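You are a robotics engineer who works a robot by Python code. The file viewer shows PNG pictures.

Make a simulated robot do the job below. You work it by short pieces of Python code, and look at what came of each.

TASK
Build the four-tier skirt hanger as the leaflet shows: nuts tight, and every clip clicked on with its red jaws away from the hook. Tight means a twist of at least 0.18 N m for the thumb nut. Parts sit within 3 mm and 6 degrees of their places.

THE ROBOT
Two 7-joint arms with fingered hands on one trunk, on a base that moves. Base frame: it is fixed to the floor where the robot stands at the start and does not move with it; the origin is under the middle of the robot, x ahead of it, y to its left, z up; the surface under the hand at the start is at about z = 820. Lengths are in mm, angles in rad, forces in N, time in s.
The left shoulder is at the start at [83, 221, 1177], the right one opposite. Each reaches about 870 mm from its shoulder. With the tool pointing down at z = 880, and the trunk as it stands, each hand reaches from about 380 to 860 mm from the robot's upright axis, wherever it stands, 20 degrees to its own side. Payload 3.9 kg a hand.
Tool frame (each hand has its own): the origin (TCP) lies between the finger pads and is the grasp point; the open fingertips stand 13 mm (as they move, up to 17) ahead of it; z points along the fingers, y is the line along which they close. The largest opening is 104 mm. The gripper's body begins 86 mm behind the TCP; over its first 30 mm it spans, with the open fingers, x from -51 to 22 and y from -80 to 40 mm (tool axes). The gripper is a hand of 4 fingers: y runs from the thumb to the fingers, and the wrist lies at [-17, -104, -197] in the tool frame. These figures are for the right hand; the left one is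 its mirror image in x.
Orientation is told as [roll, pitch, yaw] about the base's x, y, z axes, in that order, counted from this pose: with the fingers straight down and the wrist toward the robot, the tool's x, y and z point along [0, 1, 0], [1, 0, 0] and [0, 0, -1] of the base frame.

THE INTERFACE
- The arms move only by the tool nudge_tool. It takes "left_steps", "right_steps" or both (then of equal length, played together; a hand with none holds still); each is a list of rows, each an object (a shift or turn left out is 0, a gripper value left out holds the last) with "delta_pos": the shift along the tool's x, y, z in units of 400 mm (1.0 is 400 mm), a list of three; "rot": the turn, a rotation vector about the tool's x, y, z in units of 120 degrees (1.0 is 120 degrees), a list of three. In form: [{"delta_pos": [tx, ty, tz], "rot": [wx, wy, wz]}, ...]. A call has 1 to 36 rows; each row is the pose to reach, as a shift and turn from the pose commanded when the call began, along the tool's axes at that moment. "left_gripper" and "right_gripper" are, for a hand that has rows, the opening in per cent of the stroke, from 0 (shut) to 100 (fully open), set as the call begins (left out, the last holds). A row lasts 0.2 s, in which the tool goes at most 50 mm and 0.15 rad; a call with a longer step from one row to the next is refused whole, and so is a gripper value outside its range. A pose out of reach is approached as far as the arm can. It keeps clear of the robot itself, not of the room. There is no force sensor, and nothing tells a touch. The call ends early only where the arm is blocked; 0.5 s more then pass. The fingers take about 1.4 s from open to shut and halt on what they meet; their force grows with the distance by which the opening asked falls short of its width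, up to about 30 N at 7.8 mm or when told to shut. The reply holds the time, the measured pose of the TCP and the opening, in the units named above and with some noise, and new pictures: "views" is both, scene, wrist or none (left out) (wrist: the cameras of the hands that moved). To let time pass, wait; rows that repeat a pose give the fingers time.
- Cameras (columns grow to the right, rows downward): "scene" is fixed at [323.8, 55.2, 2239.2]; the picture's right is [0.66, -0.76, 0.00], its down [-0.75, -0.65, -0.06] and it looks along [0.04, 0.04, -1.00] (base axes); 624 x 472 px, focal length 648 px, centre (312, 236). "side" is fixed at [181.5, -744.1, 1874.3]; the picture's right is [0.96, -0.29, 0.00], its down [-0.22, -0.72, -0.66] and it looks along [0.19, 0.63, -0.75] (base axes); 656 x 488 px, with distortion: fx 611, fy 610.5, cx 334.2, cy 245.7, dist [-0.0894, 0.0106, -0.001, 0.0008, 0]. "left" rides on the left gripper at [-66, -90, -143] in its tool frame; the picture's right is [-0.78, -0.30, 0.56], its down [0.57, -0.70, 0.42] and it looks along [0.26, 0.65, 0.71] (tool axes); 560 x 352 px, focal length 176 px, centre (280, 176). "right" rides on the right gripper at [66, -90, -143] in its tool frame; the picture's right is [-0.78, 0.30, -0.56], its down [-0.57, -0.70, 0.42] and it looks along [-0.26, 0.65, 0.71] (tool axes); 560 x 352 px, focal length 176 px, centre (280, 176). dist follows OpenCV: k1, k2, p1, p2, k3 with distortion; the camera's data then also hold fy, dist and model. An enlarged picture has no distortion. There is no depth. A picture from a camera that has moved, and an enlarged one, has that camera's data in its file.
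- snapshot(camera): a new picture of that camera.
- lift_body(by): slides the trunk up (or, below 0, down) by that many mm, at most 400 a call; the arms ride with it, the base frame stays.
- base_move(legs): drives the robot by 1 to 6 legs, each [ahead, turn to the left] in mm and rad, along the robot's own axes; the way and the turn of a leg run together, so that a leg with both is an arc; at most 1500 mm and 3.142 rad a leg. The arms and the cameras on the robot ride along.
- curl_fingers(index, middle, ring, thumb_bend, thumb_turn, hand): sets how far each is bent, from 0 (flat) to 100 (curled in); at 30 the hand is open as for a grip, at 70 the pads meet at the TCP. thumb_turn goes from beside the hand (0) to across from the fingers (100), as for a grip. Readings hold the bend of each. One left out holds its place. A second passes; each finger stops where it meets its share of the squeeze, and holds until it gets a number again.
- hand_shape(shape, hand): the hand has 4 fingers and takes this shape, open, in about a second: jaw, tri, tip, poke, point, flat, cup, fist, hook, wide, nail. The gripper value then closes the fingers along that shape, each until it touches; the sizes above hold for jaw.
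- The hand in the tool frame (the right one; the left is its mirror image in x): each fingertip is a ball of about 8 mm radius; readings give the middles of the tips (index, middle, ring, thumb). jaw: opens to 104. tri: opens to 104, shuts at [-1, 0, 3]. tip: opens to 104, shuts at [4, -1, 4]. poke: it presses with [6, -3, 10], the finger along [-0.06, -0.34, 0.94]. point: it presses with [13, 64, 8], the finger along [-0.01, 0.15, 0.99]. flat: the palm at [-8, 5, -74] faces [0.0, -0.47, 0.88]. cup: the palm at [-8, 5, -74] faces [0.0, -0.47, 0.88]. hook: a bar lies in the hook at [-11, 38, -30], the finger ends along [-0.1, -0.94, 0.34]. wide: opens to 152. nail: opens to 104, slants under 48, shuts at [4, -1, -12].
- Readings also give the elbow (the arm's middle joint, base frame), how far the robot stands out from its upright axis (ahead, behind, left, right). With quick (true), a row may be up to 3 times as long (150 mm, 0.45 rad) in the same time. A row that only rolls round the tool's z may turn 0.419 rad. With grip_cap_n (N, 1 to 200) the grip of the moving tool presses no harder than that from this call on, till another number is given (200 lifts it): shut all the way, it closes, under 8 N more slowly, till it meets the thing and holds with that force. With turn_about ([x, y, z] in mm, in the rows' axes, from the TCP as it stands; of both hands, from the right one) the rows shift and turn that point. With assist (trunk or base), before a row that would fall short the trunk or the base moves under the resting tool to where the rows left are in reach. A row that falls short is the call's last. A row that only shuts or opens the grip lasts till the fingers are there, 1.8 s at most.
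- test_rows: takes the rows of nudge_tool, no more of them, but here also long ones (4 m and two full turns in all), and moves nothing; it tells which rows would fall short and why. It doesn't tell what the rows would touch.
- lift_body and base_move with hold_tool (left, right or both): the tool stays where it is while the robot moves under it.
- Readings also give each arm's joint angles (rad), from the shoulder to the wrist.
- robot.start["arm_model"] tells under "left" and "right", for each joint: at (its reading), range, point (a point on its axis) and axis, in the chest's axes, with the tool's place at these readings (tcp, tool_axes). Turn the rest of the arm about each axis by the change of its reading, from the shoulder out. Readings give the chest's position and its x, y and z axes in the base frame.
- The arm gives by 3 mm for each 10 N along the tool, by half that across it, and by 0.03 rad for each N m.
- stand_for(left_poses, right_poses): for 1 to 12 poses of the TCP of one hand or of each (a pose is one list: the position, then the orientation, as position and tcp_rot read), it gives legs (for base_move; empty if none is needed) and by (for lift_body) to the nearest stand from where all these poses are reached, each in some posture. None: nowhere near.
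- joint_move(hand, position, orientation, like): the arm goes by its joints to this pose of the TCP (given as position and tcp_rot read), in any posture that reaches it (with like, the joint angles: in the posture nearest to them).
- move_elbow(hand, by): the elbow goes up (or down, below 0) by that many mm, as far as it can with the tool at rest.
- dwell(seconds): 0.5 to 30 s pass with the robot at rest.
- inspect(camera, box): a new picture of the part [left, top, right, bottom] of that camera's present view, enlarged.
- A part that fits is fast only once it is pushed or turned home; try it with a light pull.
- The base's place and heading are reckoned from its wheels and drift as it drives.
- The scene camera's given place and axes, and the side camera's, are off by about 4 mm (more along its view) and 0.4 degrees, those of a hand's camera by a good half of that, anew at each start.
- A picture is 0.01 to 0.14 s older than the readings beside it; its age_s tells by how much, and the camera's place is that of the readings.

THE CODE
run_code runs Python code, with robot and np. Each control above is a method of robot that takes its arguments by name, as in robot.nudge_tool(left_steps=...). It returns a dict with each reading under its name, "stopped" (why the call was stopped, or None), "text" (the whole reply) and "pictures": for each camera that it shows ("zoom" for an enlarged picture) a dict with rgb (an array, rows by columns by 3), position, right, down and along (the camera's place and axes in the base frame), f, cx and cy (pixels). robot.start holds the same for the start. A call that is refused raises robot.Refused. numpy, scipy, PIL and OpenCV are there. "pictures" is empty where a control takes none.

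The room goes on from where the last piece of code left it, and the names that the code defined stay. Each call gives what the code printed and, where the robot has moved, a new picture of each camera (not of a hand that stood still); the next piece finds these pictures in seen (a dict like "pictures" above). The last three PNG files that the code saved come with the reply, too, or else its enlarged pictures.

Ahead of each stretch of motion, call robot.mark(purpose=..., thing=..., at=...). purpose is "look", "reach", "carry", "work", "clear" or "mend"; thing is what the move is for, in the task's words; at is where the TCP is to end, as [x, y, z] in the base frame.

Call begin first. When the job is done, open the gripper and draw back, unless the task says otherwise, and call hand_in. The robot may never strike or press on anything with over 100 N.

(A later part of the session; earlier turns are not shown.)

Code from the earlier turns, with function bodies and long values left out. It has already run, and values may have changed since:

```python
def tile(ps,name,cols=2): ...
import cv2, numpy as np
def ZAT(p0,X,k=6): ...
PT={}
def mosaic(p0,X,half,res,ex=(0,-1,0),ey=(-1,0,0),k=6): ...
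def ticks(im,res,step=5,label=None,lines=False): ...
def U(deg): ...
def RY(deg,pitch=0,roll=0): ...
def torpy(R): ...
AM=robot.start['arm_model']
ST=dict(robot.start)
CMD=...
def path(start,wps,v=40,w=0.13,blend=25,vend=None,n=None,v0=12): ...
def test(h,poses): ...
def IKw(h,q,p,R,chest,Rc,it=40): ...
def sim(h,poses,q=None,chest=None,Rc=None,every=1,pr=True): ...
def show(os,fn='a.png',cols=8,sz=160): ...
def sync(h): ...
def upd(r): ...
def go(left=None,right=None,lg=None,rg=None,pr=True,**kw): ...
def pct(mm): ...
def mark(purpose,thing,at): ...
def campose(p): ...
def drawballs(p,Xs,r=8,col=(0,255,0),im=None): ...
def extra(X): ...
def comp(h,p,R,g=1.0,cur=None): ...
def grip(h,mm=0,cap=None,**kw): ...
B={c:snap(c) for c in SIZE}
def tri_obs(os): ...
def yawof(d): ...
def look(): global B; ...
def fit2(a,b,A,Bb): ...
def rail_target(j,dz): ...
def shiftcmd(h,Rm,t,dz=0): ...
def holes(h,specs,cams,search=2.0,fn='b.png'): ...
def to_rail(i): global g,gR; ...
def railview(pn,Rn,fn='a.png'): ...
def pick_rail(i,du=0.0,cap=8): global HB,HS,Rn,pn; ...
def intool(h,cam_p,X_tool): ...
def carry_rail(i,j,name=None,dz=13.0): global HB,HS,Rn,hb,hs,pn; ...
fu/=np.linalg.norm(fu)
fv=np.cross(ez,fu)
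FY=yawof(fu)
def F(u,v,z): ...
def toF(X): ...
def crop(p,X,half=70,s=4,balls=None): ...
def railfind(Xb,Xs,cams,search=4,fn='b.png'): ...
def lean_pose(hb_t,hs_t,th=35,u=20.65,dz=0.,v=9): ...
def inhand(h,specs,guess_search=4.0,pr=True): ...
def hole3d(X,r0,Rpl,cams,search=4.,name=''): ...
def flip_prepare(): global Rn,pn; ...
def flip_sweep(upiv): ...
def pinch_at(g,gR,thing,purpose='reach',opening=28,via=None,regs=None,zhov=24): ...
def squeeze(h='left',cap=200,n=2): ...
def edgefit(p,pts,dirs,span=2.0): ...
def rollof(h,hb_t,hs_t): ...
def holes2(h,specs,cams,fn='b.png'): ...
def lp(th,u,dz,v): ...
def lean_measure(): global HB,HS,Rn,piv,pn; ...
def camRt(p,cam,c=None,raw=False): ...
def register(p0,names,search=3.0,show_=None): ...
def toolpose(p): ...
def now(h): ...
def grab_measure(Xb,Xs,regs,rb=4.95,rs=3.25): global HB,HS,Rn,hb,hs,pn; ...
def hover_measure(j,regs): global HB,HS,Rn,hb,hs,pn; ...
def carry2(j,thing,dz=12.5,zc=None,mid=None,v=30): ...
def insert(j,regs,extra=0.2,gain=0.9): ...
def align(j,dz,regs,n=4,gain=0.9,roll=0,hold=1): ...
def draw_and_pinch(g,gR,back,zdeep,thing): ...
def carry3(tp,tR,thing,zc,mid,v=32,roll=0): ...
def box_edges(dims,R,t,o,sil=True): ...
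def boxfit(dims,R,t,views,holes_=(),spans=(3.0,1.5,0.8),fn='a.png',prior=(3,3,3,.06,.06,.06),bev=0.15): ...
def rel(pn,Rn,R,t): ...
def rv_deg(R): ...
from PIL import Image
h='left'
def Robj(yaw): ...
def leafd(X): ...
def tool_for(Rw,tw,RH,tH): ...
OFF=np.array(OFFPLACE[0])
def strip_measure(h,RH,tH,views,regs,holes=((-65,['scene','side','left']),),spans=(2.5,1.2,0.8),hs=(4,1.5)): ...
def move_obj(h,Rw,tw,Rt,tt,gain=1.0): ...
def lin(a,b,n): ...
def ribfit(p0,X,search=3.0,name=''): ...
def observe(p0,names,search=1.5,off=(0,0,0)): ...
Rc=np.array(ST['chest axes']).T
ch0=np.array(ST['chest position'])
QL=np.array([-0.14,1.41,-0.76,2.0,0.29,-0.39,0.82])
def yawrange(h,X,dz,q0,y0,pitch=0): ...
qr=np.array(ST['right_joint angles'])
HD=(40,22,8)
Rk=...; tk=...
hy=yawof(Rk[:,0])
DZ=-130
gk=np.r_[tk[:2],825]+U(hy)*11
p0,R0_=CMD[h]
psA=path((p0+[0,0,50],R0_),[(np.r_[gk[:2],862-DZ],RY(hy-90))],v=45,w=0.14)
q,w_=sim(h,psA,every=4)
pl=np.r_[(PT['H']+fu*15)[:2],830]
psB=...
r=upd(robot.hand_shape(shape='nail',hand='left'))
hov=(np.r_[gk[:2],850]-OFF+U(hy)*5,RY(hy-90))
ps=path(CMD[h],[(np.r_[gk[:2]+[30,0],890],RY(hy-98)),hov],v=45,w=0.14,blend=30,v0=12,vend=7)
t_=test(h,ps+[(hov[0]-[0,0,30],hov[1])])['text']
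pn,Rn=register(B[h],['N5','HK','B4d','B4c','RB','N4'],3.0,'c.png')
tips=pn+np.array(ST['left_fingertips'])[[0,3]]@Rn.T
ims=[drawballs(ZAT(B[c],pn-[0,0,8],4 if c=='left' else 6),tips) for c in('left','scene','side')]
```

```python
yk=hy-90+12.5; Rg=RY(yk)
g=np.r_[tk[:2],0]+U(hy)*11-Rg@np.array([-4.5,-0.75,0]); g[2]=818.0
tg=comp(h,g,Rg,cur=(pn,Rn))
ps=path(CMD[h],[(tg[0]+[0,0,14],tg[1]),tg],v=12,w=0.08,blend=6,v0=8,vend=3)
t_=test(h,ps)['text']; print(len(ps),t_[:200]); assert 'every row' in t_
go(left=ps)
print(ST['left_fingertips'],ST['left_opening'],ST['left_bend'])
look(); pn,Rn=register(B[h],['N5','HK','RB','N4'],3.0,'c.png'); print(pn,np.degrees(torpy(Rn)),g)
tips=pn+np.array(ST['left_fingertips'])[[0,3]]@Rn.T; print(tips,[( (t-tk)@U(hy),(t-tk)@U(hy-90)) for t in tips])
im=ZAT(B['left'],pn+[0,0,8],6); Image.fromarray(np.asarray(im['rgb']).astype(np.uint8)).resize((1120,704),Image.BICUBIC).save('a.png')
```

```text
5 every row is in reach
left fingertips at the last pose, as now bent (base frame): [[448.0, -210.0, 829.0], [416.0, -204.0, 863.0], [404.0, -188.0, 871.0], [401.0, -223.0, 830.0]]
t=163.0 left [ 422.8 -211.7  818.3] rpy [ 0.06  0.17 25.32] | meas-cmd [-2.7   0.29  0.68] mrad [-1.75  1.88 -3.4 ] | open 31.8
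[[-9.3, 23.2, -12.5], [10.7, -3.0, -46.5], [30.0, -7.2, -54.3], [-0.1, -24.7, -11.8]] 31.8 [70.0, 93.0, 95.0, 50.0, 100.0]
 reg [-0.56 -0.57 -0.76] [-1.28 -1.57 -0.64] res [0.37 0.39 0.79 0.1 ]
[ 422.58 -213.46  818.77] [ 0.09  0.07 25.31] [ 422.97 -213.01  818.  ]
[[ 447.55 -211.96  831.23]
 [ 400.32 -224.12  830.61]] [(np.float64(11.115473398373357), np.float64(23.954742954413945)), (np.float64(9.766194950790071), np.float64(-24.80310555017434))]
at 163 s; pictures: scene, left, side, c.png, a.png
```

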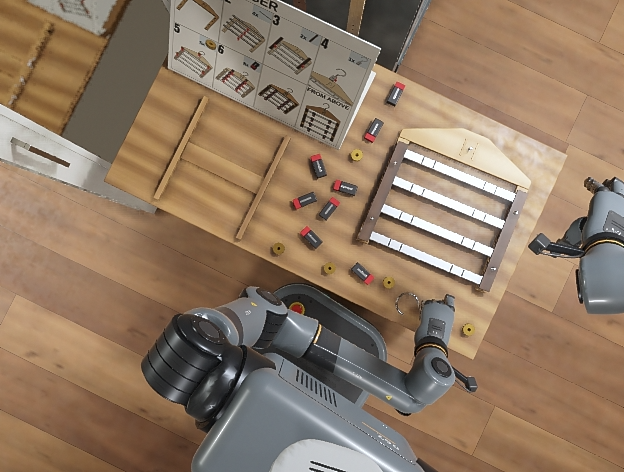

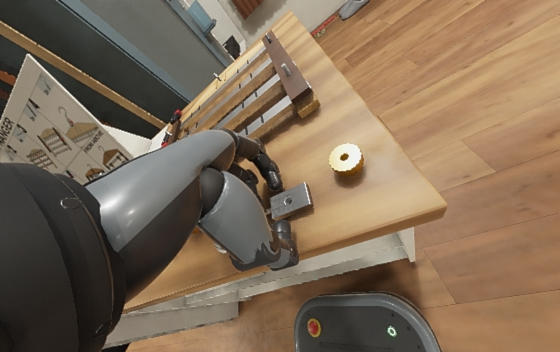

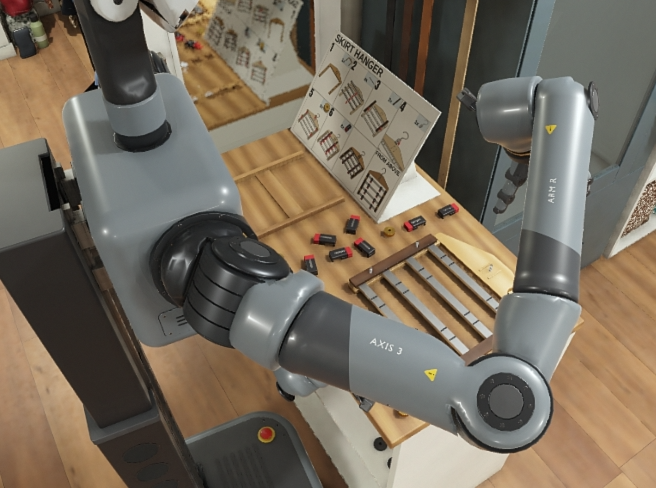

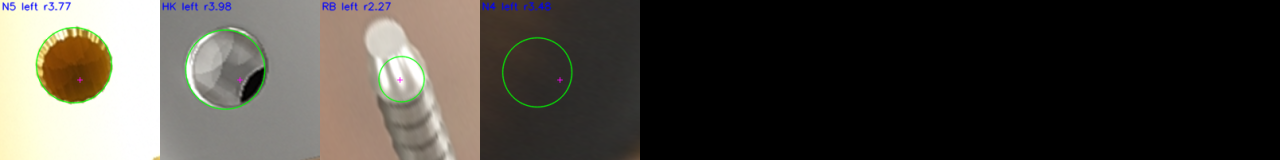

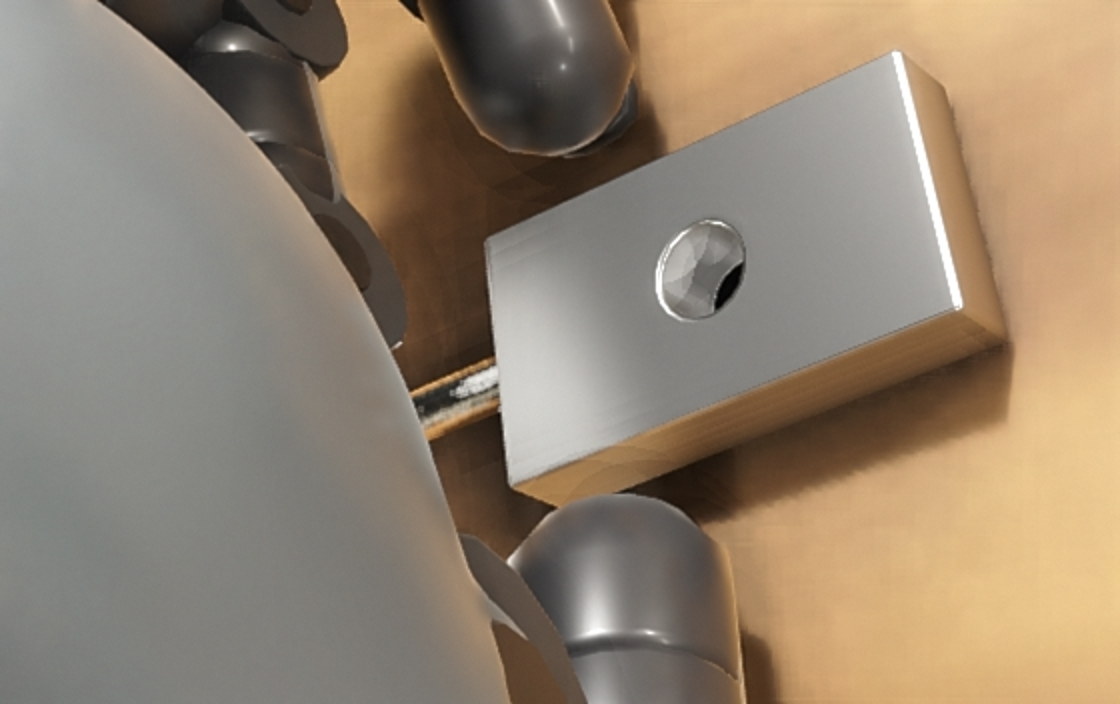

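```python
p,R=CMD[h]
go(left=[(p-[0,0,1.2],R),(p-[0,0,2.2],R)])
print(ST['left_fingertips'],ST['left_opening'],ST['left_bend'])
look(); pn,Rn=register(B[h],['N5','HK'],3.0); print(pn,np.degrees(torpy(Rn)),g)
```

```text
t=163.7 left [ 423.2 -212.5  816. ] rpy [ 0.    0.17 25.32] | meas-cmd [-2.3  -0.51  0.58] mrad [-2.65  1.45 -3.4 ] | open 32.1
[[-9.3, 23.2, -12.5], [10.7, -3.0, -46.5], [30.0, -7.2, -54.3], [-0.1, -24.7, -11.8]] 32.1 [70.0, 93.0, 95.0, 50.0, 100.0]
 reg [-0.23 -0.56 -1.22] [-2.17  1.2  -0.19] res [0.05 0.06]
[ 423.25 -213.    815.98] [ 0.09  0.05 25.33] [ 422.97 -213.01  818.  ]
at 164 s; pictures: scene, side, 1971_zoom.png, 1972_zoom.png
```

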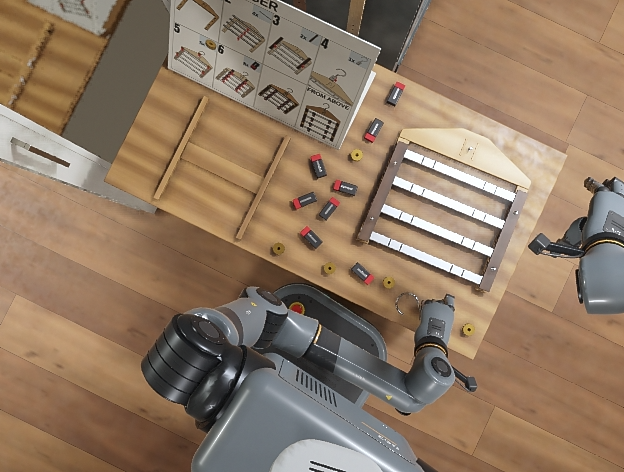

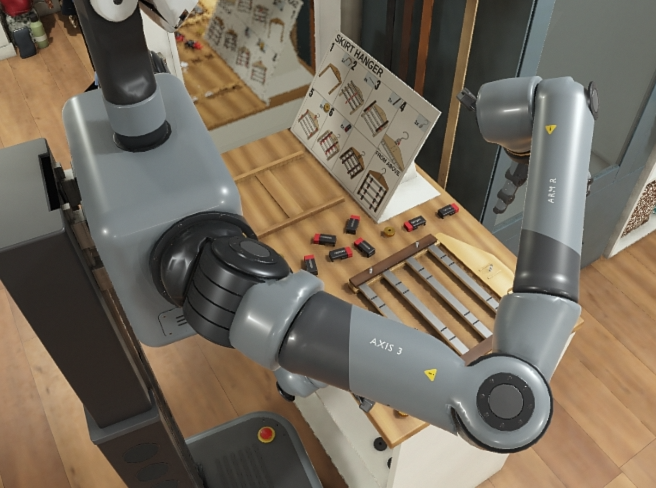

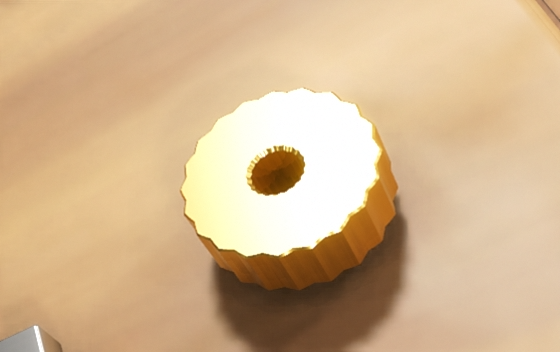

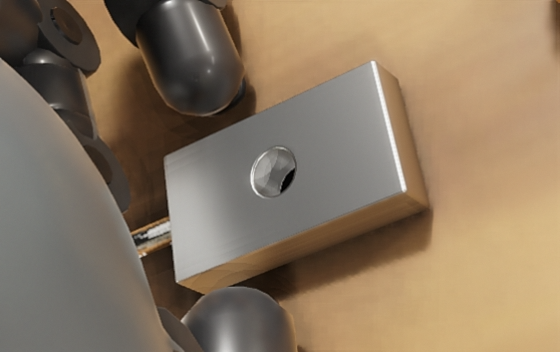

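```python
p,R=CMD[h]
go(left=[(p-[0,0,1.5],R)])
print(ST['left_fingertips'],ST['left_opening'],ST['left_bend'])
grip(h,0,cap=5)
print(ST['left_fingertips'],ST['left_opening'],ST['left_bend'])
look(); pn,Rn=register(B[h],['N5'],3.0); print(pn,np.degrees(torpy(Rn)),g)
Rk2,tk2=boxfit(HD,Rk,tk.copy(),[('left',-20,20)],spans=(3,2,1.2,0.8))
RH,tH=rel(pn,Rn,Rk2,tk2); print(tk2-tk,yawof(Rk2[:,0]),np.degrees(Rk2[2,:2]),tH,rv_deg(RH))
```

```text
t=164.2 left [ 423.3 -212.5  815.6] rpy [-0.11  0.11 25.44] | meas-cmd [-2.2  -0.51  1.68] mrad [-4.03 -0.31 -1.39] | open 32.0
[[-9.3, 23.2, -12.5], [10.7, -3.0, -46.5], [30.0, -7.2, -54.3], [-0.1, -24.7, -11.8]] 32.0 [70.0, 93.0, 95.0, 50.0, 100.0]
t=164.9 left [ 423.  -212.9  815.6] rpy [-0.11  0.23 25.32] | meas-cmd [-2.5  -0.91  1.68] mrad [-4.88  1.5  -3.39] | open 23.5
[[-9.1, 16.0, -11.9], [10.7, -3.0, -46.5], [30.0, -7.2, -54.3], [0.0, -20.4, -13.0]] 23.5 [72.0, 93.0, 95.0, 50.0, 100.0]
 reg [-0.52 -0.81 -1.05] [-2.3   1.55 -0.02] res [0.07]
[ 422.71 -213.65  815.8 ] [-0.02  0.09 25.31] [ 422.97 -213.01  818.  ]
 boxfit: 14 edges, inliers 14, rms 0.11
[ 0.38  4.24 -2.99] 98.92469810246753 [-7.72  4.27] [-11.11  -0.47  -9.99] [-3.25 -8.27 16.07]
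at 165 s; pictures: scene, left, side, a.png
```

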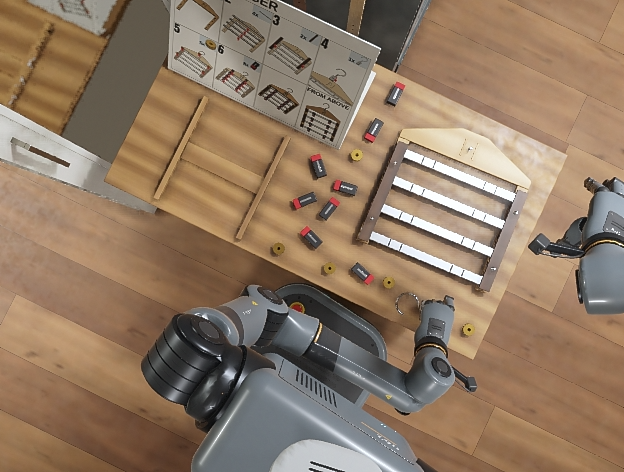

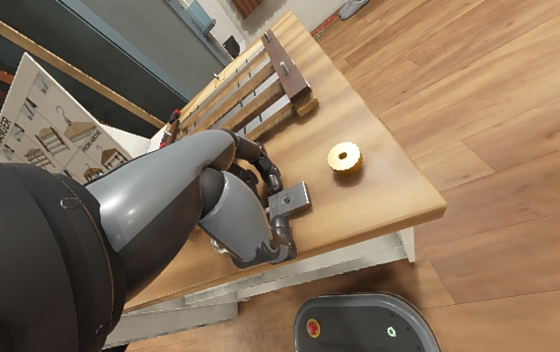

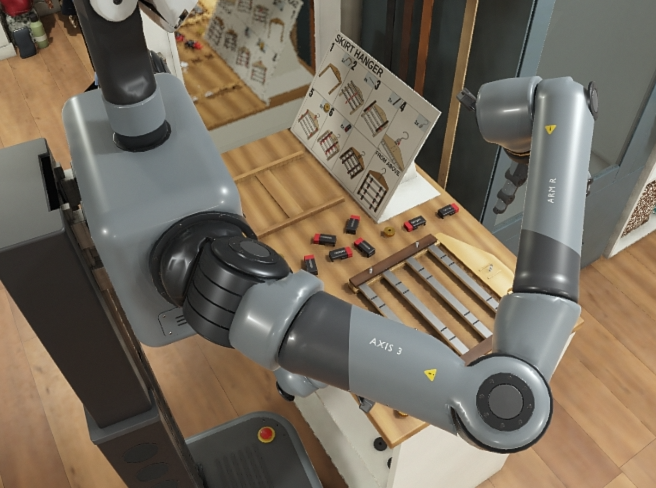

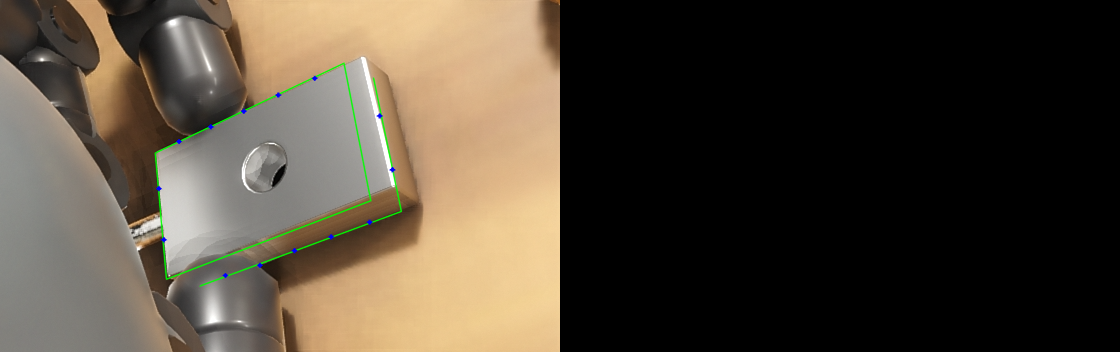

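```python
def plate_fit(Rk_,tk_,cams,hs=4,spans=(1.5,1.0,0.7),prior=(3,3,3,.06,.06,.06)):
    os_=hole3d(tk_,3.95,Rk_,cams,hs,'h')
    if len(os_)>1: X,e=tri_obs(os_)
    else: X=os_[0]['Y']
    os_=hole3d(X,3.95,Rk_,cams,1.0,'h'); show(os_,'b.png',len(os_),200)
    return boxfit(HD,Rk_,X.copy(),[(c,-20,20) for c in cams],[(np.zeros(3),o) for o in os_],spans=spans,prior=prior)
Rk2,tk2=plate_fit(Rk,tk,['left'],prior=(3,3,.5,.02,.02,.06))
RH,tH=rel(pn,Rn,Rk2,tk2); print(tk2-tk,yawof(Rk2[:,0]),np.degrees(Rk2[2,:2]),tH,rv_deg(RH))
go(left=[CMD[h]]*3,lg=0,grip_cap_n=15); print(ST['left_fingertips'],ST['left_opening'])
mark('carry','hook',np.r_[(PT['H']+fu*15)[:2],830])
p,R=CMD[h]
go(left=[(p+[0,0,z],R) for z in(6,14,22)]); print(ST['left_fingertips'],ST['left_opening'])
look(); pn,Rn=register(B[h],['N5','RB'],3.0); print(pn,np.degrees(torpy(Rn)))
Rk2,tk2=plate_fit(Rn@RH,pn+Rn@tH,['left'])
RH,tH=rel(pn,Rn,Rk2,tk2); print(tk2,yawof(Rk2[:,0]),np.degrees(Rk2[2,:2]),tH,rv_deg(RH))
Image.fromarray(np.asarray(ZAT(B['scene'],tk2+U(hy)*40)['rgb']).astype(np.uint8)).save('c.png')
```

```text
boxfit: 14 edges, inliers 14, rms 0.14
[-0.01  0.46 -0.3 ] 102.67210977865221 [-1.12 -0.08] [-14.36  -2.44 -12.67] [ 0.12 -1.07 12.64]
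t=166.0 left [ 422.9 -212.6  815.7] rpy [ 0.    0.11 25.32] | meas-cmd [-2.6  -0.61  1.78] mrad [-2.22  0.55 -3.4 ] | open 18.0
[[-9.3, 15.1, -11.9], [10.5, -2.3, -51.6], [30.7, -6.8, -60.6], [0.3, -18.5, -13.8]] 18.0
t=167.0 left [ 423.7 -212.6  834.9] rpy [ 0.    0.23 25.32] | meas-cmd [-1.8  -0.61 -1.02] mrad [-3.08  2.36 -3.39] | open 16.7
[[-9.3, 15.1, -11.9], [11.3, -1.5, -57.0], [30.2, -5.2, -63.2], [0.1, -19.2, -12.2]] 16.7
 reg [ 0.05  0.73 -0.03] [-0.86 -0.55  0.02] res [0.06 0.06]
[ 422.58 -212.78  835.14] [ 0.05  0.22 25.33]
 boxfit: 13 edges, inliers 13, rms 0.07
[ 425.3  -226.73  847.17] 101.17581923055901 [-3.48 -1.19] [-13.76  -3.55 -12.03] [ 1.4  -3.34 14.19]
at 167 s; pictures: scene, left, side, b.png, a.png, c.png
```

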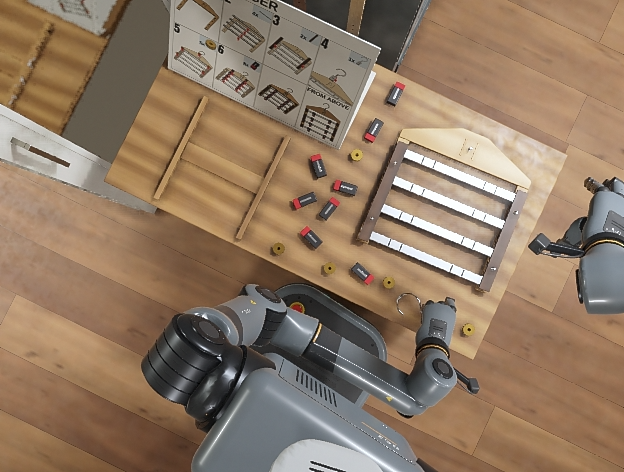

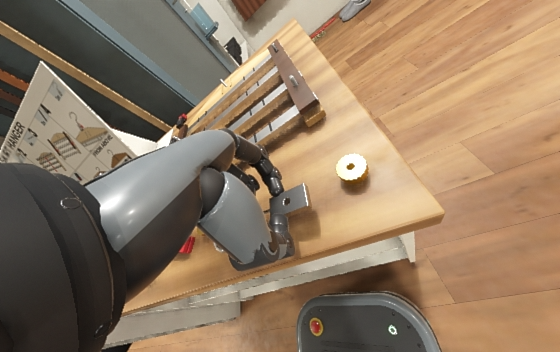

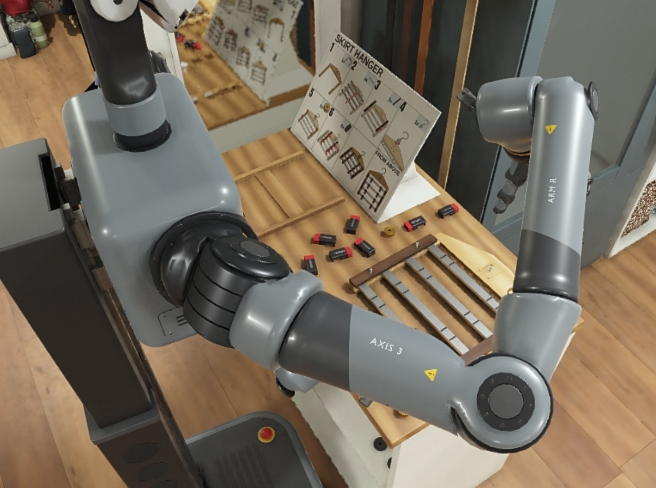

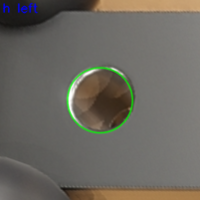

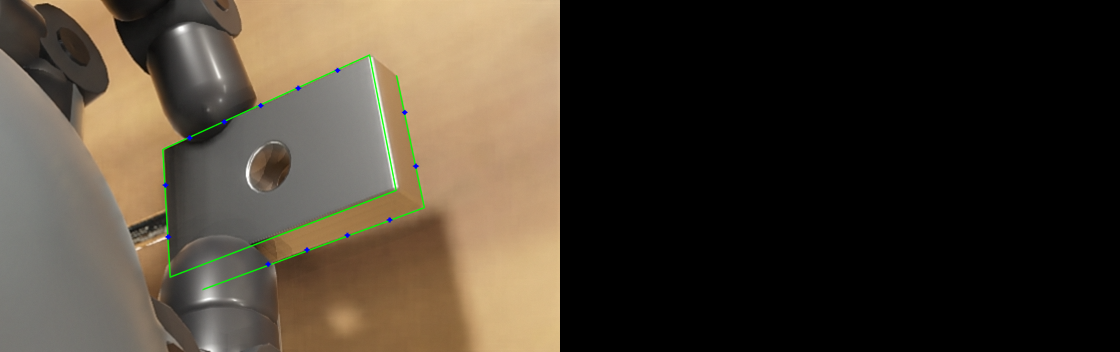

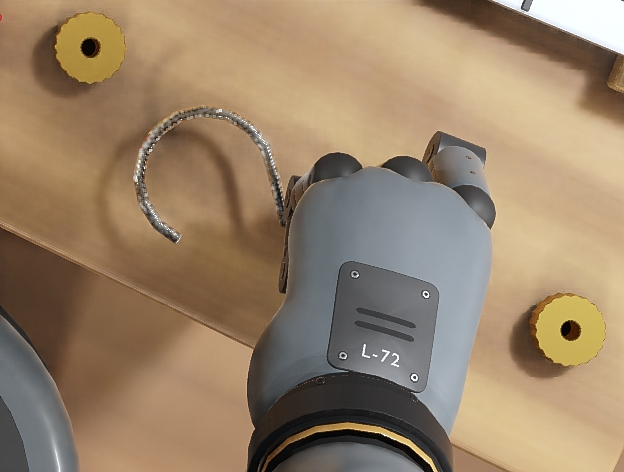

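```python
tpH,tRH=tool_for(Robj(FY),np.r_[PT['H'][:2],839.0],RH,tH); print(tpH,np.degrees(torpy(tRH)))
p0,R0_=CMD[h]
midp=(np.array([600,-110,868.]),RY(-15))
ps1=path(CMD[h],[(p0+[3,3,30],R0_),midp],v=25,w=0.08,blend=15,v0=8,vend=8)
q1,w_=sim(h,ps1,pr=False); print(len(ps1),q1,w_)
for dz in(-60,-90,-120,-150):
    q=q1.copy()
    for s in np.linspace(0,dz,6): q,e,ea,pts=IKw(h,q,midp[0],midp[1],ch0+[0,0,s],Rc)
    print(dz,q,sim(h,path(midp,[(tpH+[0,0,35],tRH),(tpH,tRH)]),q=q,chest=ch0+[0,0,dz],pr=False))
for dz in(-90,-130):
    print(dz,'L',{n:yawrange('left',np.r_[PT[n][:2],832],dz,QL,y) for n,y in(('N1',-30),('N2',-90),('N3',-70),('N4',-40))},
     'R',{n:yawrange('right',np.r_[PT[n][:2],832],dz,qr,y) for n,y in(('N4',-20),('N5',-60),('N3',0))})
```

```text
[767.53 -24.72 827.86] [  3.13  -1.79 -57.37]
12 [ 0.6   0.4  -1.25  1.57  0.13 -0.99  1.06] (0.33, 6, 1)
-60 [ 0.64  0.46 -1.2   1.74  0.21 -1.13  1.03] (array([ 1.1 ,  0.23, -1.15,  0.63,  1.67, -0.7 , -0.86]), (0.59, 4, 8))
-90 [ 0.67  0.48 -1.17  1.81  0.25 -1.2   1.01] (array([ 1.08,  0.34, -1.14,  0.84,  1.56, -0.72, -0.69]), (0.73, 4, 0))
-120 [ 0.69  0.49 -1.14  1.87  0.29 -1.27  1.  ] (array([ 1.07,  0.4 , -1.09,  0.96,  1.47, -0.77, -0.6 ]), (0.67, 4, 0))
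-150 [ 0.73  0.5  -1.1   1.92  0.34 -1.33  0.99] (array([ 1.07,  0.44, -1.04,  1.06,  1.41, -0.84, -0.53]), (0.61, 4, 0))
-90 L {'N1': [-210, 84], 'N2': [-324, 12], 'N3': [-310, -70], 'N4': [-286, 80]} R {'N4': [-308, 40], 'N5': [-342, -12], 'N3': [-282, 186]}
-130 L {'N1': [-216, 72], 'N2': [-294, -60], 'N3': [-70, -70], 'N4': [-286, 74]} R {'N4': [-272, 196], 'N5': [-342, -18], 'N3': [-300, 198]}
at 167 s; pictures: none, as the robot has not moved
```

```python
go(left=ps1)
r=robot.lift_body(by=-90,hold_tool='left'); upd(r); print(r['text'][:300]); sync('right')
print(ST['left_position'],ST['left_opening'],ST['chest position'],ST['left_fingertips'])
look(); pn,Rn=register(B[h],['RB','B4c','B4d','B3d','B2d','N5'],3.0); print(pn,np.degrees(torpy(Rn)),CMD[h][0])
Rk2,tk2=plate_fit(Rn@RH,pn+Rn@tH,['left'])
RH,tH=rel(pn,Rn,Rk2,tk2); print(tk2,yawof(Rk2[:,0]),np.degrees(Rk2[2,:2]),tH,rv_deg(RH))
```

```text
t=170.0 left [ 598.1 -110.3  867.9] rpy [  0.17   0.17 -15.07] | meas-cmd [-1.9 -0.3 -0.1] mrad [ 3.68  2.12 -1.21] | open 16.6
time: 171.9
left_position: [598.1, -110.7, 868.4]
left_tcp_rot: [0.003, 0.001, -0.261]
left_opening: 16.6
left_shape: nail
left_bend: [73.0, 100.0, 100.0, 50.0, 100.0]
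left_fingertips: [[-7.8, 15.4, -12.0], [11.3, -1.5, -57.0], [30.2, -5.2, -63.2], [0.1, -19.2, -12.2]]
left_joint angles: [0.684, 0.4
[598.1, -110.7, 868.4] 16.6 [79.2, -125.5, 1252.7] [[-7.8, 15.4, -12.0], [11.3, -1.5, -57.0], [30.2, -5.2, -63.2], [0.1, -19.2, -12.2]]
 reg [ 0.06 -1.05 -0.19] [-1.1   1.45  1.81] res [0.07 0.1  0.08 0.05 0.08]
[ 599.04 -109.92  868.3 ] [  0.26   0.   -15.01] [ 600. -110.  868.]
 boxfit: 12 edges, inliers 12, rms 0.04
[ 592.25 -122.45  880.22] 61.210949798863616 [-3.65 -2.51] [-13.8   -3.31 -11.98] [ 2.91 -3.59 13.86]
at 172 s; pictures: scene, right, left, side, b.png, a.png
```

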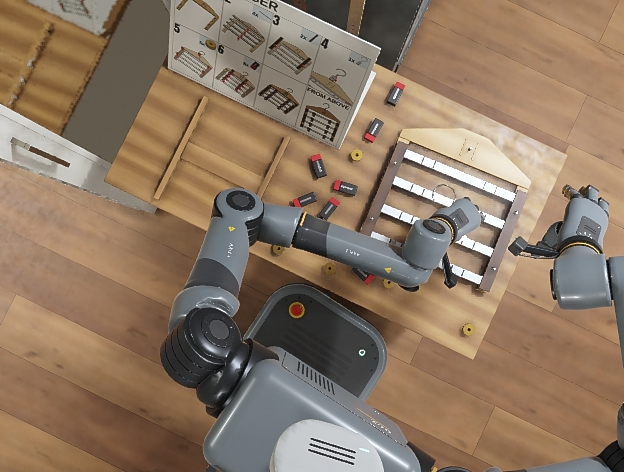

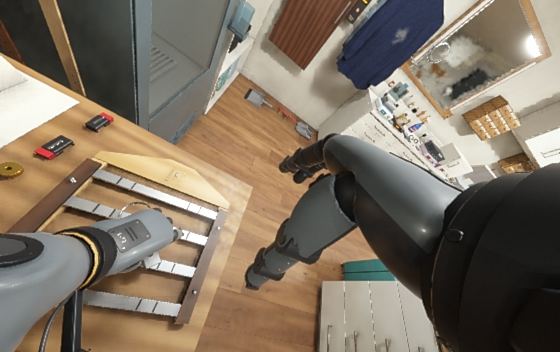

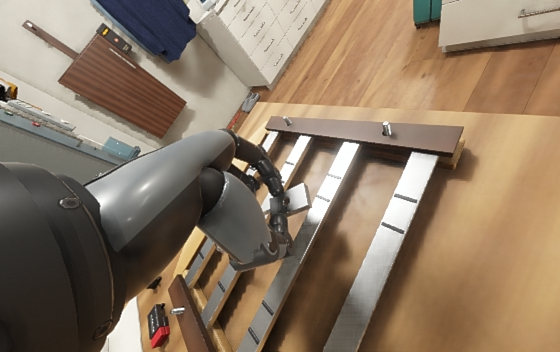

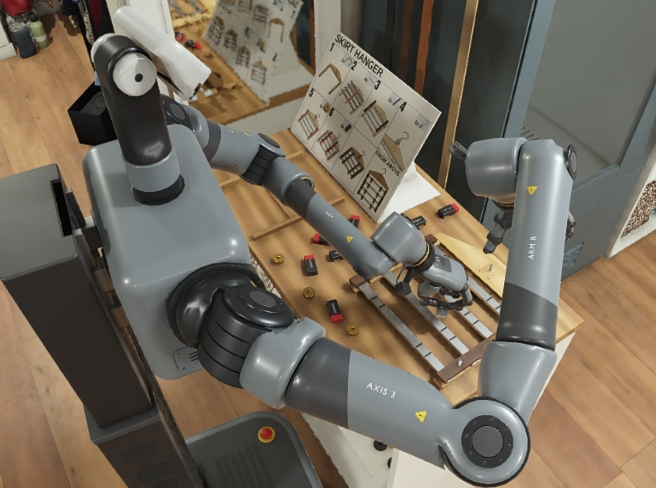

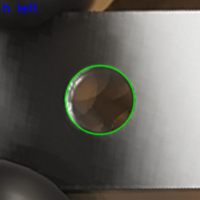

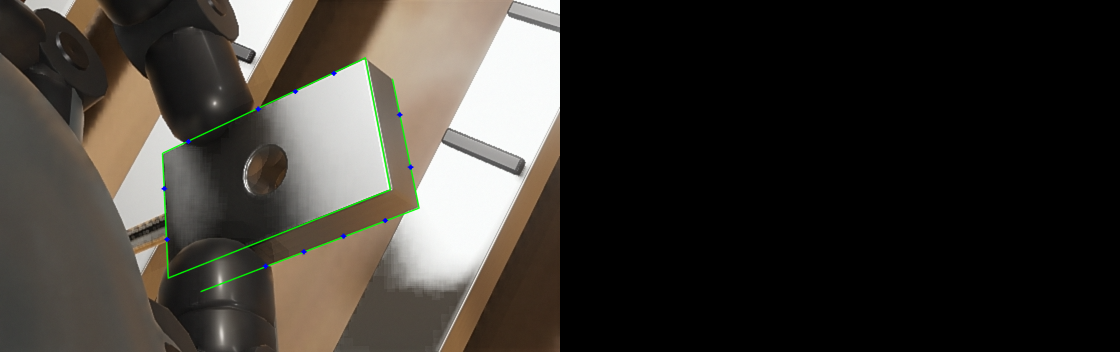

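```python
ch0=np.array(ST['chest position'])
X=np.r_[PT['H'][:2],832.8]
ims=[ticks(mosaic(B[c],X,(30,32),0.1,ex=-fv,ey=-fu),0.1,5) for c in('scene','side','right')]
tile(ims,'a.png',3); print(toF(PT['H']))
```

```text
[159.71   0.09 852.25]
at 172 s; pictures: a.png
```

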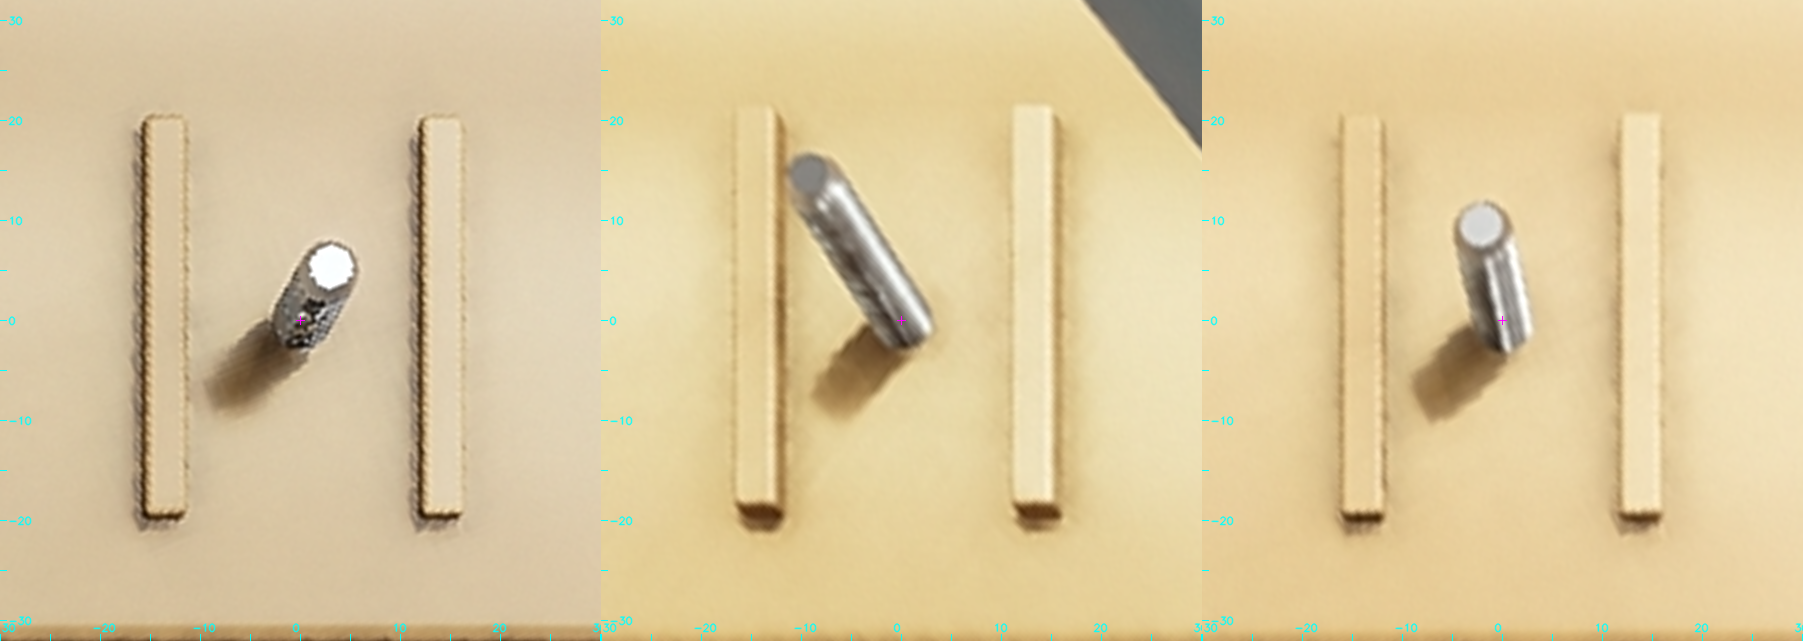

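```python
tp,tR=tool_for(Robj(FY),np.r_[PT['H'][:2],852.3+8+3.5],RH,tH)
ps=path(CMD[h],[(tp-OFF+[-12,-5,14],tR),(tp-OFF,tR)],v=25,w=0.08,blend=12,v0=8,vend=4)
t_=test(h,ps+[(tp-OFF-[0,0,24],tR)])['text']; print(len(ps),t_[:100]); assert 'every row' in t_
go(left=ps+[ps[-1]])
RGH=['B1b','B1c','B2b','B2c','B1d','B2d','B3c','RA','RB','B3b']
look(); pn,Rn=register(B[h],RGH,3.0,'c.png'); print(pn,np.degrees(torpy(Rn)))
Rk2,tk2=plate_fit(Rn@RH,pn+Rn@tH,['left','scene','side'],hs=2)
RH,tH=rel(pn,Rn,Rk2,tk2); print(toF(tk2),toF(tk2+8*Rk2[:,2]),yawof(Rk2[:,0]),np.degrees(Rk2[2,:2]),tH,rv_deg(RH))
```

```text
12 every row is in reach
left fingertips at the last pose, as now bent (base frame): [[768.0, -40.0, 84
t=174.8 left [767.2 -22.4 852.2] rpy [  2.81  -3.15 -57.81] | meas-cmd [-1.93  1.73 -0.92] mrad [-1.4   7.36 -1.58] | open 17.3
 reg [ 1.71 -1.26  1.11] [ 0.17  1.24 -0.68] res [0.12 0.14 0.14 0.18 0.19 0.49]
[766.76 -23.85 851.66] [  2.86  -3.15 -57.8 ]
 boxfit: 35 edges, inliers 35, rms 0.15
[158.91   1.83 863.12] [158.55   1.87 855.13] 20.15973377012753 [-2.55 -0.33] [-14.    -3.9  -12.41] [ 3.44 -5.69 12.07]
at 175 s; pictures: scene, left, side, c.png, b.png, a.png
```

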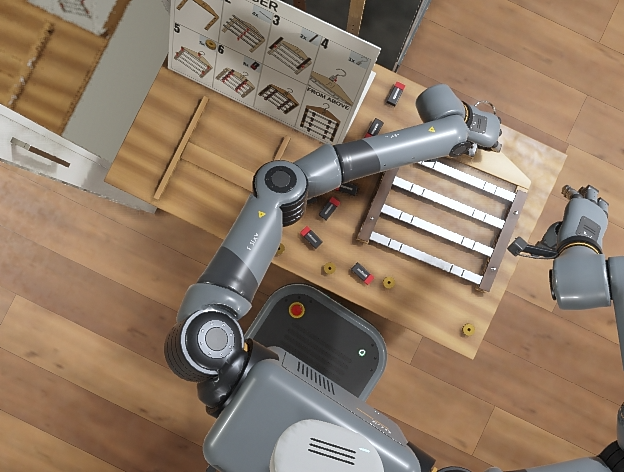

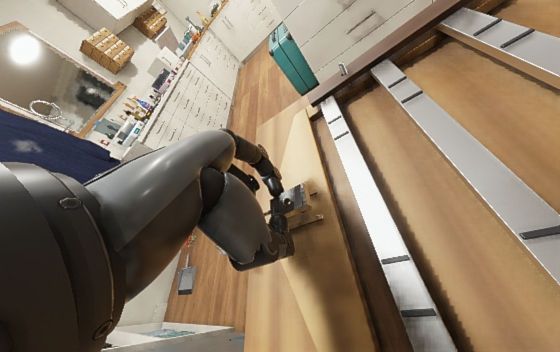

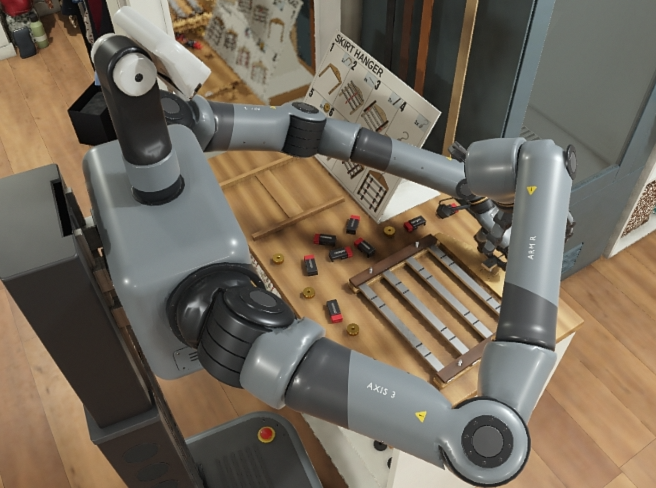

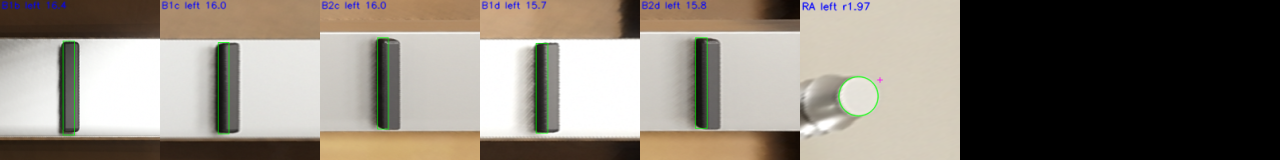

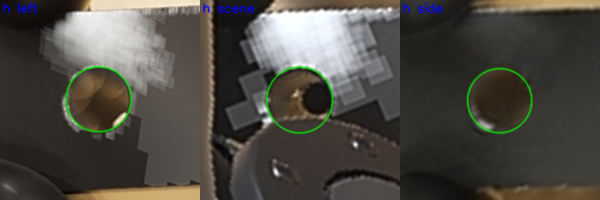

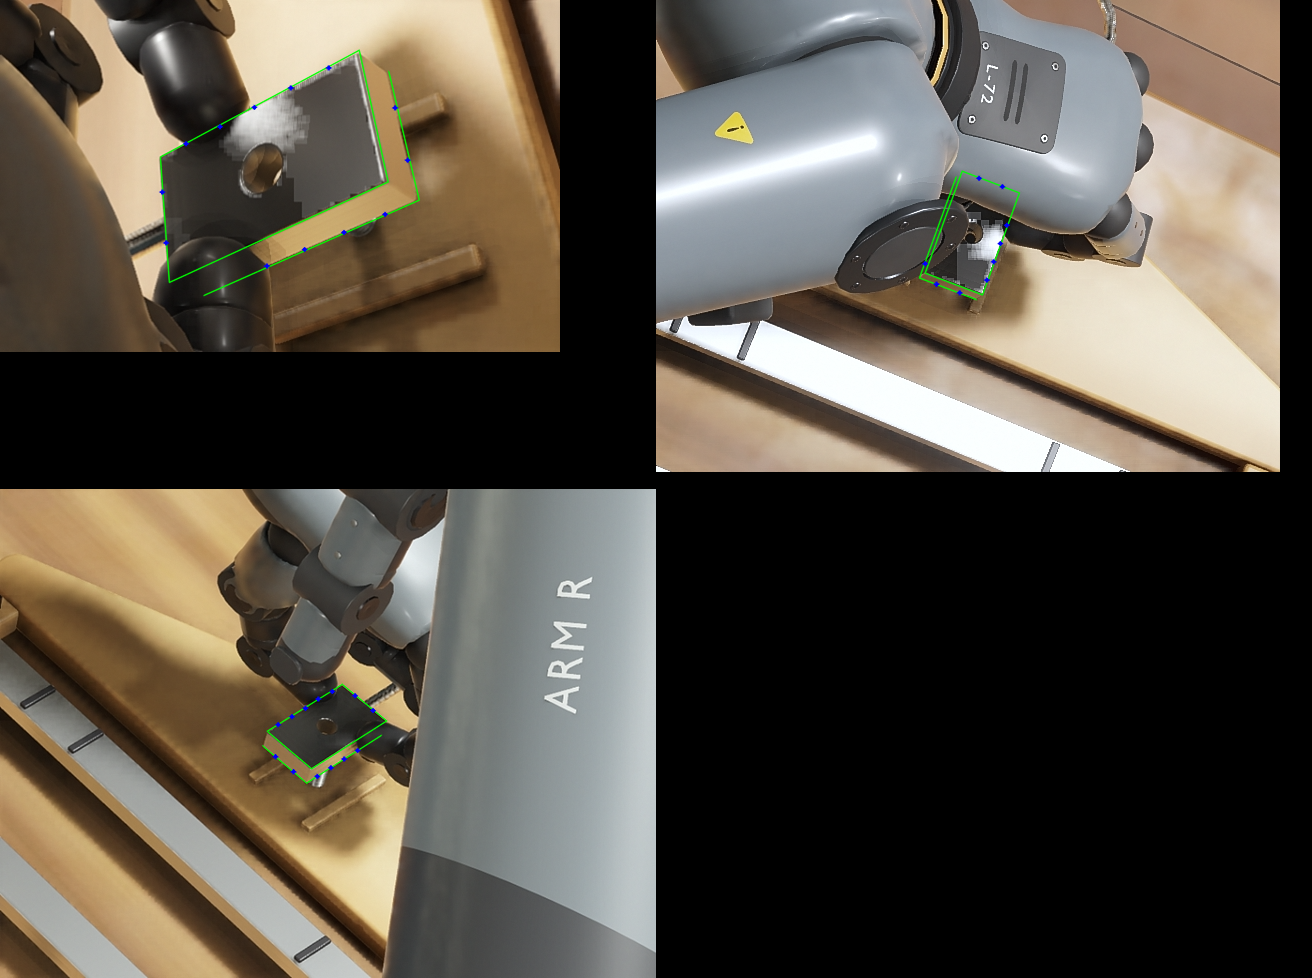

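```python
tgt=move_obj(h,Rk2,tk2,Robj(FY),np.r_[PT['H'][:2],852.3+8+1.2],gain=0.9)
go(left=lin(CMD[h],tgt,4)+[tgt])
look(); pn,Rn=register(B[h],RGH,3.0); print(pn,np.degrees(torpy(Rn)))
Rk2,tk2=plate_fit(Rn@RH,pn+Rn@tH,['left','scene','side'],hs=2)
RH,tH=rel(pn,Rn,Rk2,tk2); print(toF(tk2),toF(tk2+8*Rk2[:,2]),yawof(Rk2[:,0]),np.degrees(Rk2[2,:2]),tH,rv_deg(RH))
```

```text
t=176.0 left [769.4 -26.1 849.3] rpy [  5.27  -4.07 -59.47] | meas-cmd [-1.39 -0.34 -3.08] mrad [-0.87  2.   -1.65] | open 17.3
 reg [ 0.1  -1.96 -0.6 ] [0.71 1.67 0.19] res [0.06 0.03]
[769.48 -26.46 850.43] [  5.33  -4.16 -59.49]
 boxfit: 34 edges, inliers 32, rms 0.12
[160.19  -0.79 861.65] [160.19  -0.75 853.65] 18.752372189307554 [ 0.01 -0.3 ] [-13.91  -4.08 -12.9 ] [ 3.89 -5.69 11.96]
at 176 s; pictures: scene, side, b.png, a.png
```

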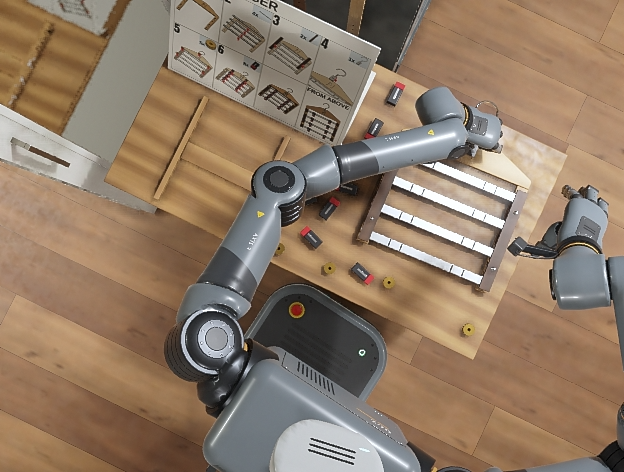

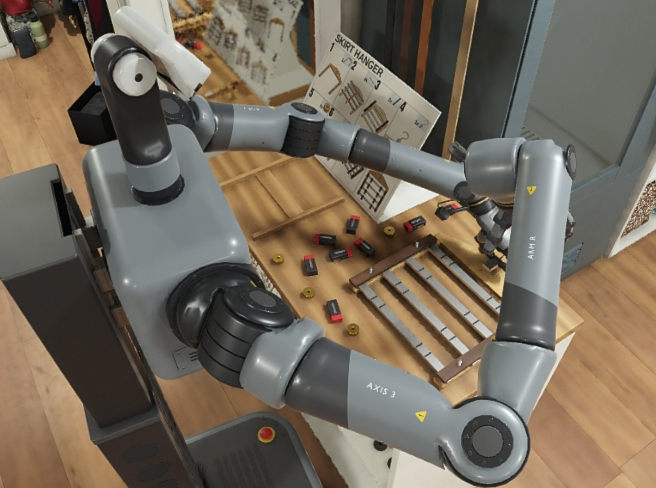

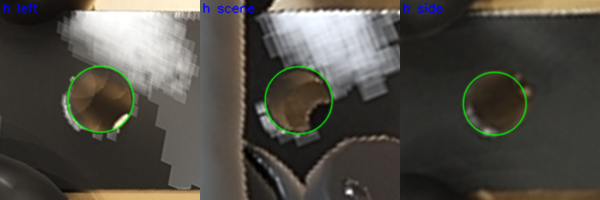

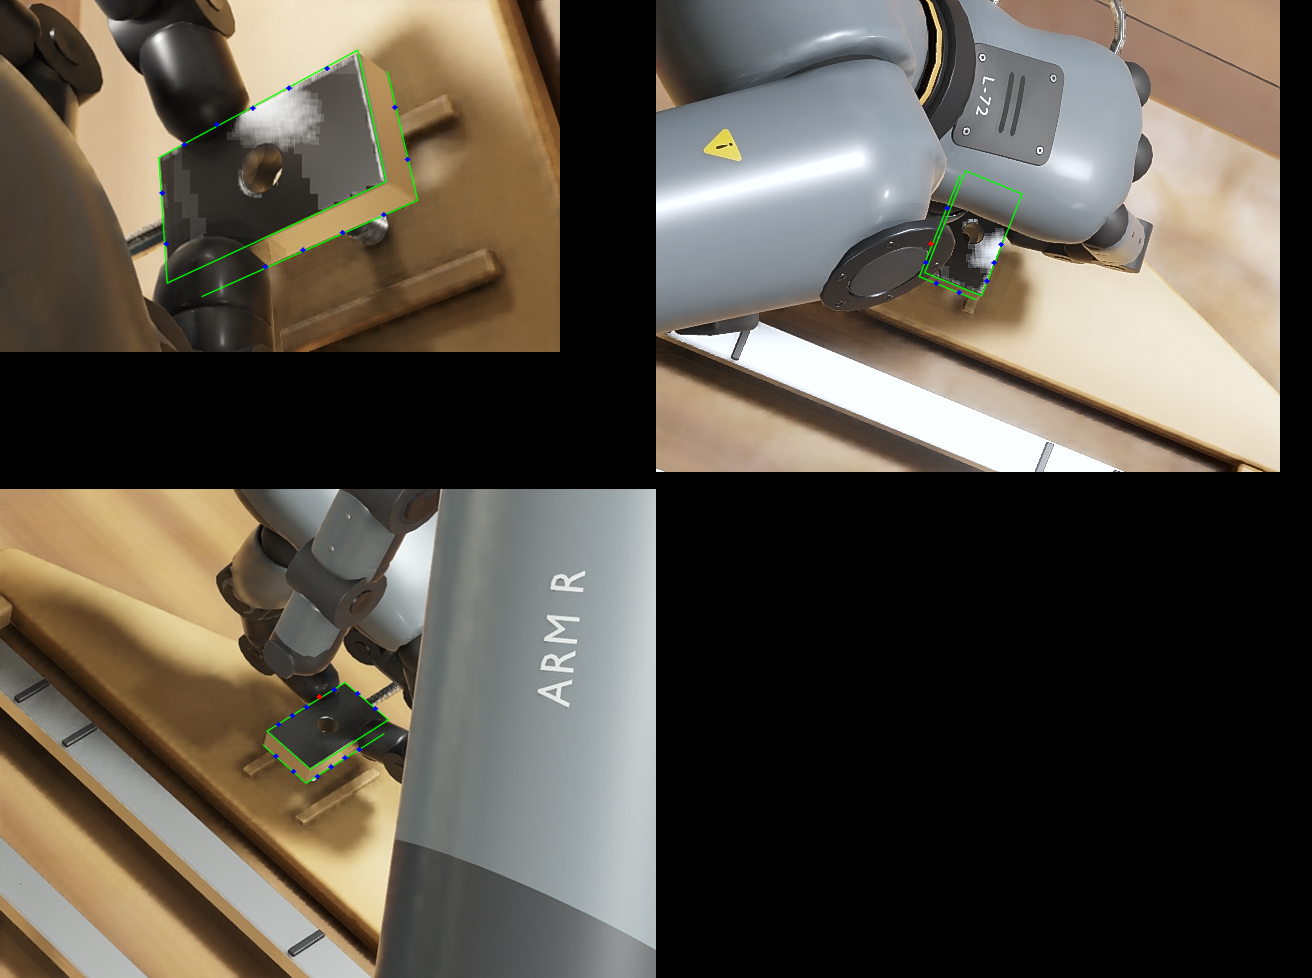

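```python
t1=move_obj(h,Rk2,tk2,Robj(FY),np.r_[PT['H'][:2],852.3+8+0.5],gain=0.7)
t2=(t1[0]-[0,0,10],t1[1])
go(left=lin(CMD[h],t1,1)+lin(t1,t2,5))
look(); pn,Rn=register(B[h],RGH,3.0); print(pn,np.degrees(torpy(Rn)))
Rk2,tk2=boxfit(HD,Rn@RH,pn+Rn@tH,[(c,-20,20) for c in('left','side')]+[('scene',-20,0)],spans=(2,1.2,0.7))
RH,tH=rel(pn,Rn,Rk2,tk2); print(toF(tk2),toF(tk2+8*Rk2[:,2]),yawof(Rk2[:,0]),np.degrees(Rk2[2,:2]),tH,rv_deg(RH))
```

```text
t=177.5 left [768.7 -24.6 840.8] rpy [  5.27  -4.13 -59.42] | meas-cmd [-1.61  0.78 -0.98] mrad [1.76 2.55 2.64] | open 17.3
 reg [-0.62 -2.58  0.8 ] [-0.27  1.01 -0.34] res [0.09 0.11 0.13 0.23 0.19 0.45]
[768.68 -25.09 841.21] [  5.33  -4.1  -59.45]
 boxfit: 32 edges, inliers 32, rms 0.16
[159.79   0.34 851.94] [159.71   0.2  843.94] 20.088566683700265 [-0.6   0.97] [-14.11  -3.74 -12.39] [ 2.69 -6.38 10.57]
at 177 s; pictures: scene, left, side, a.png
```

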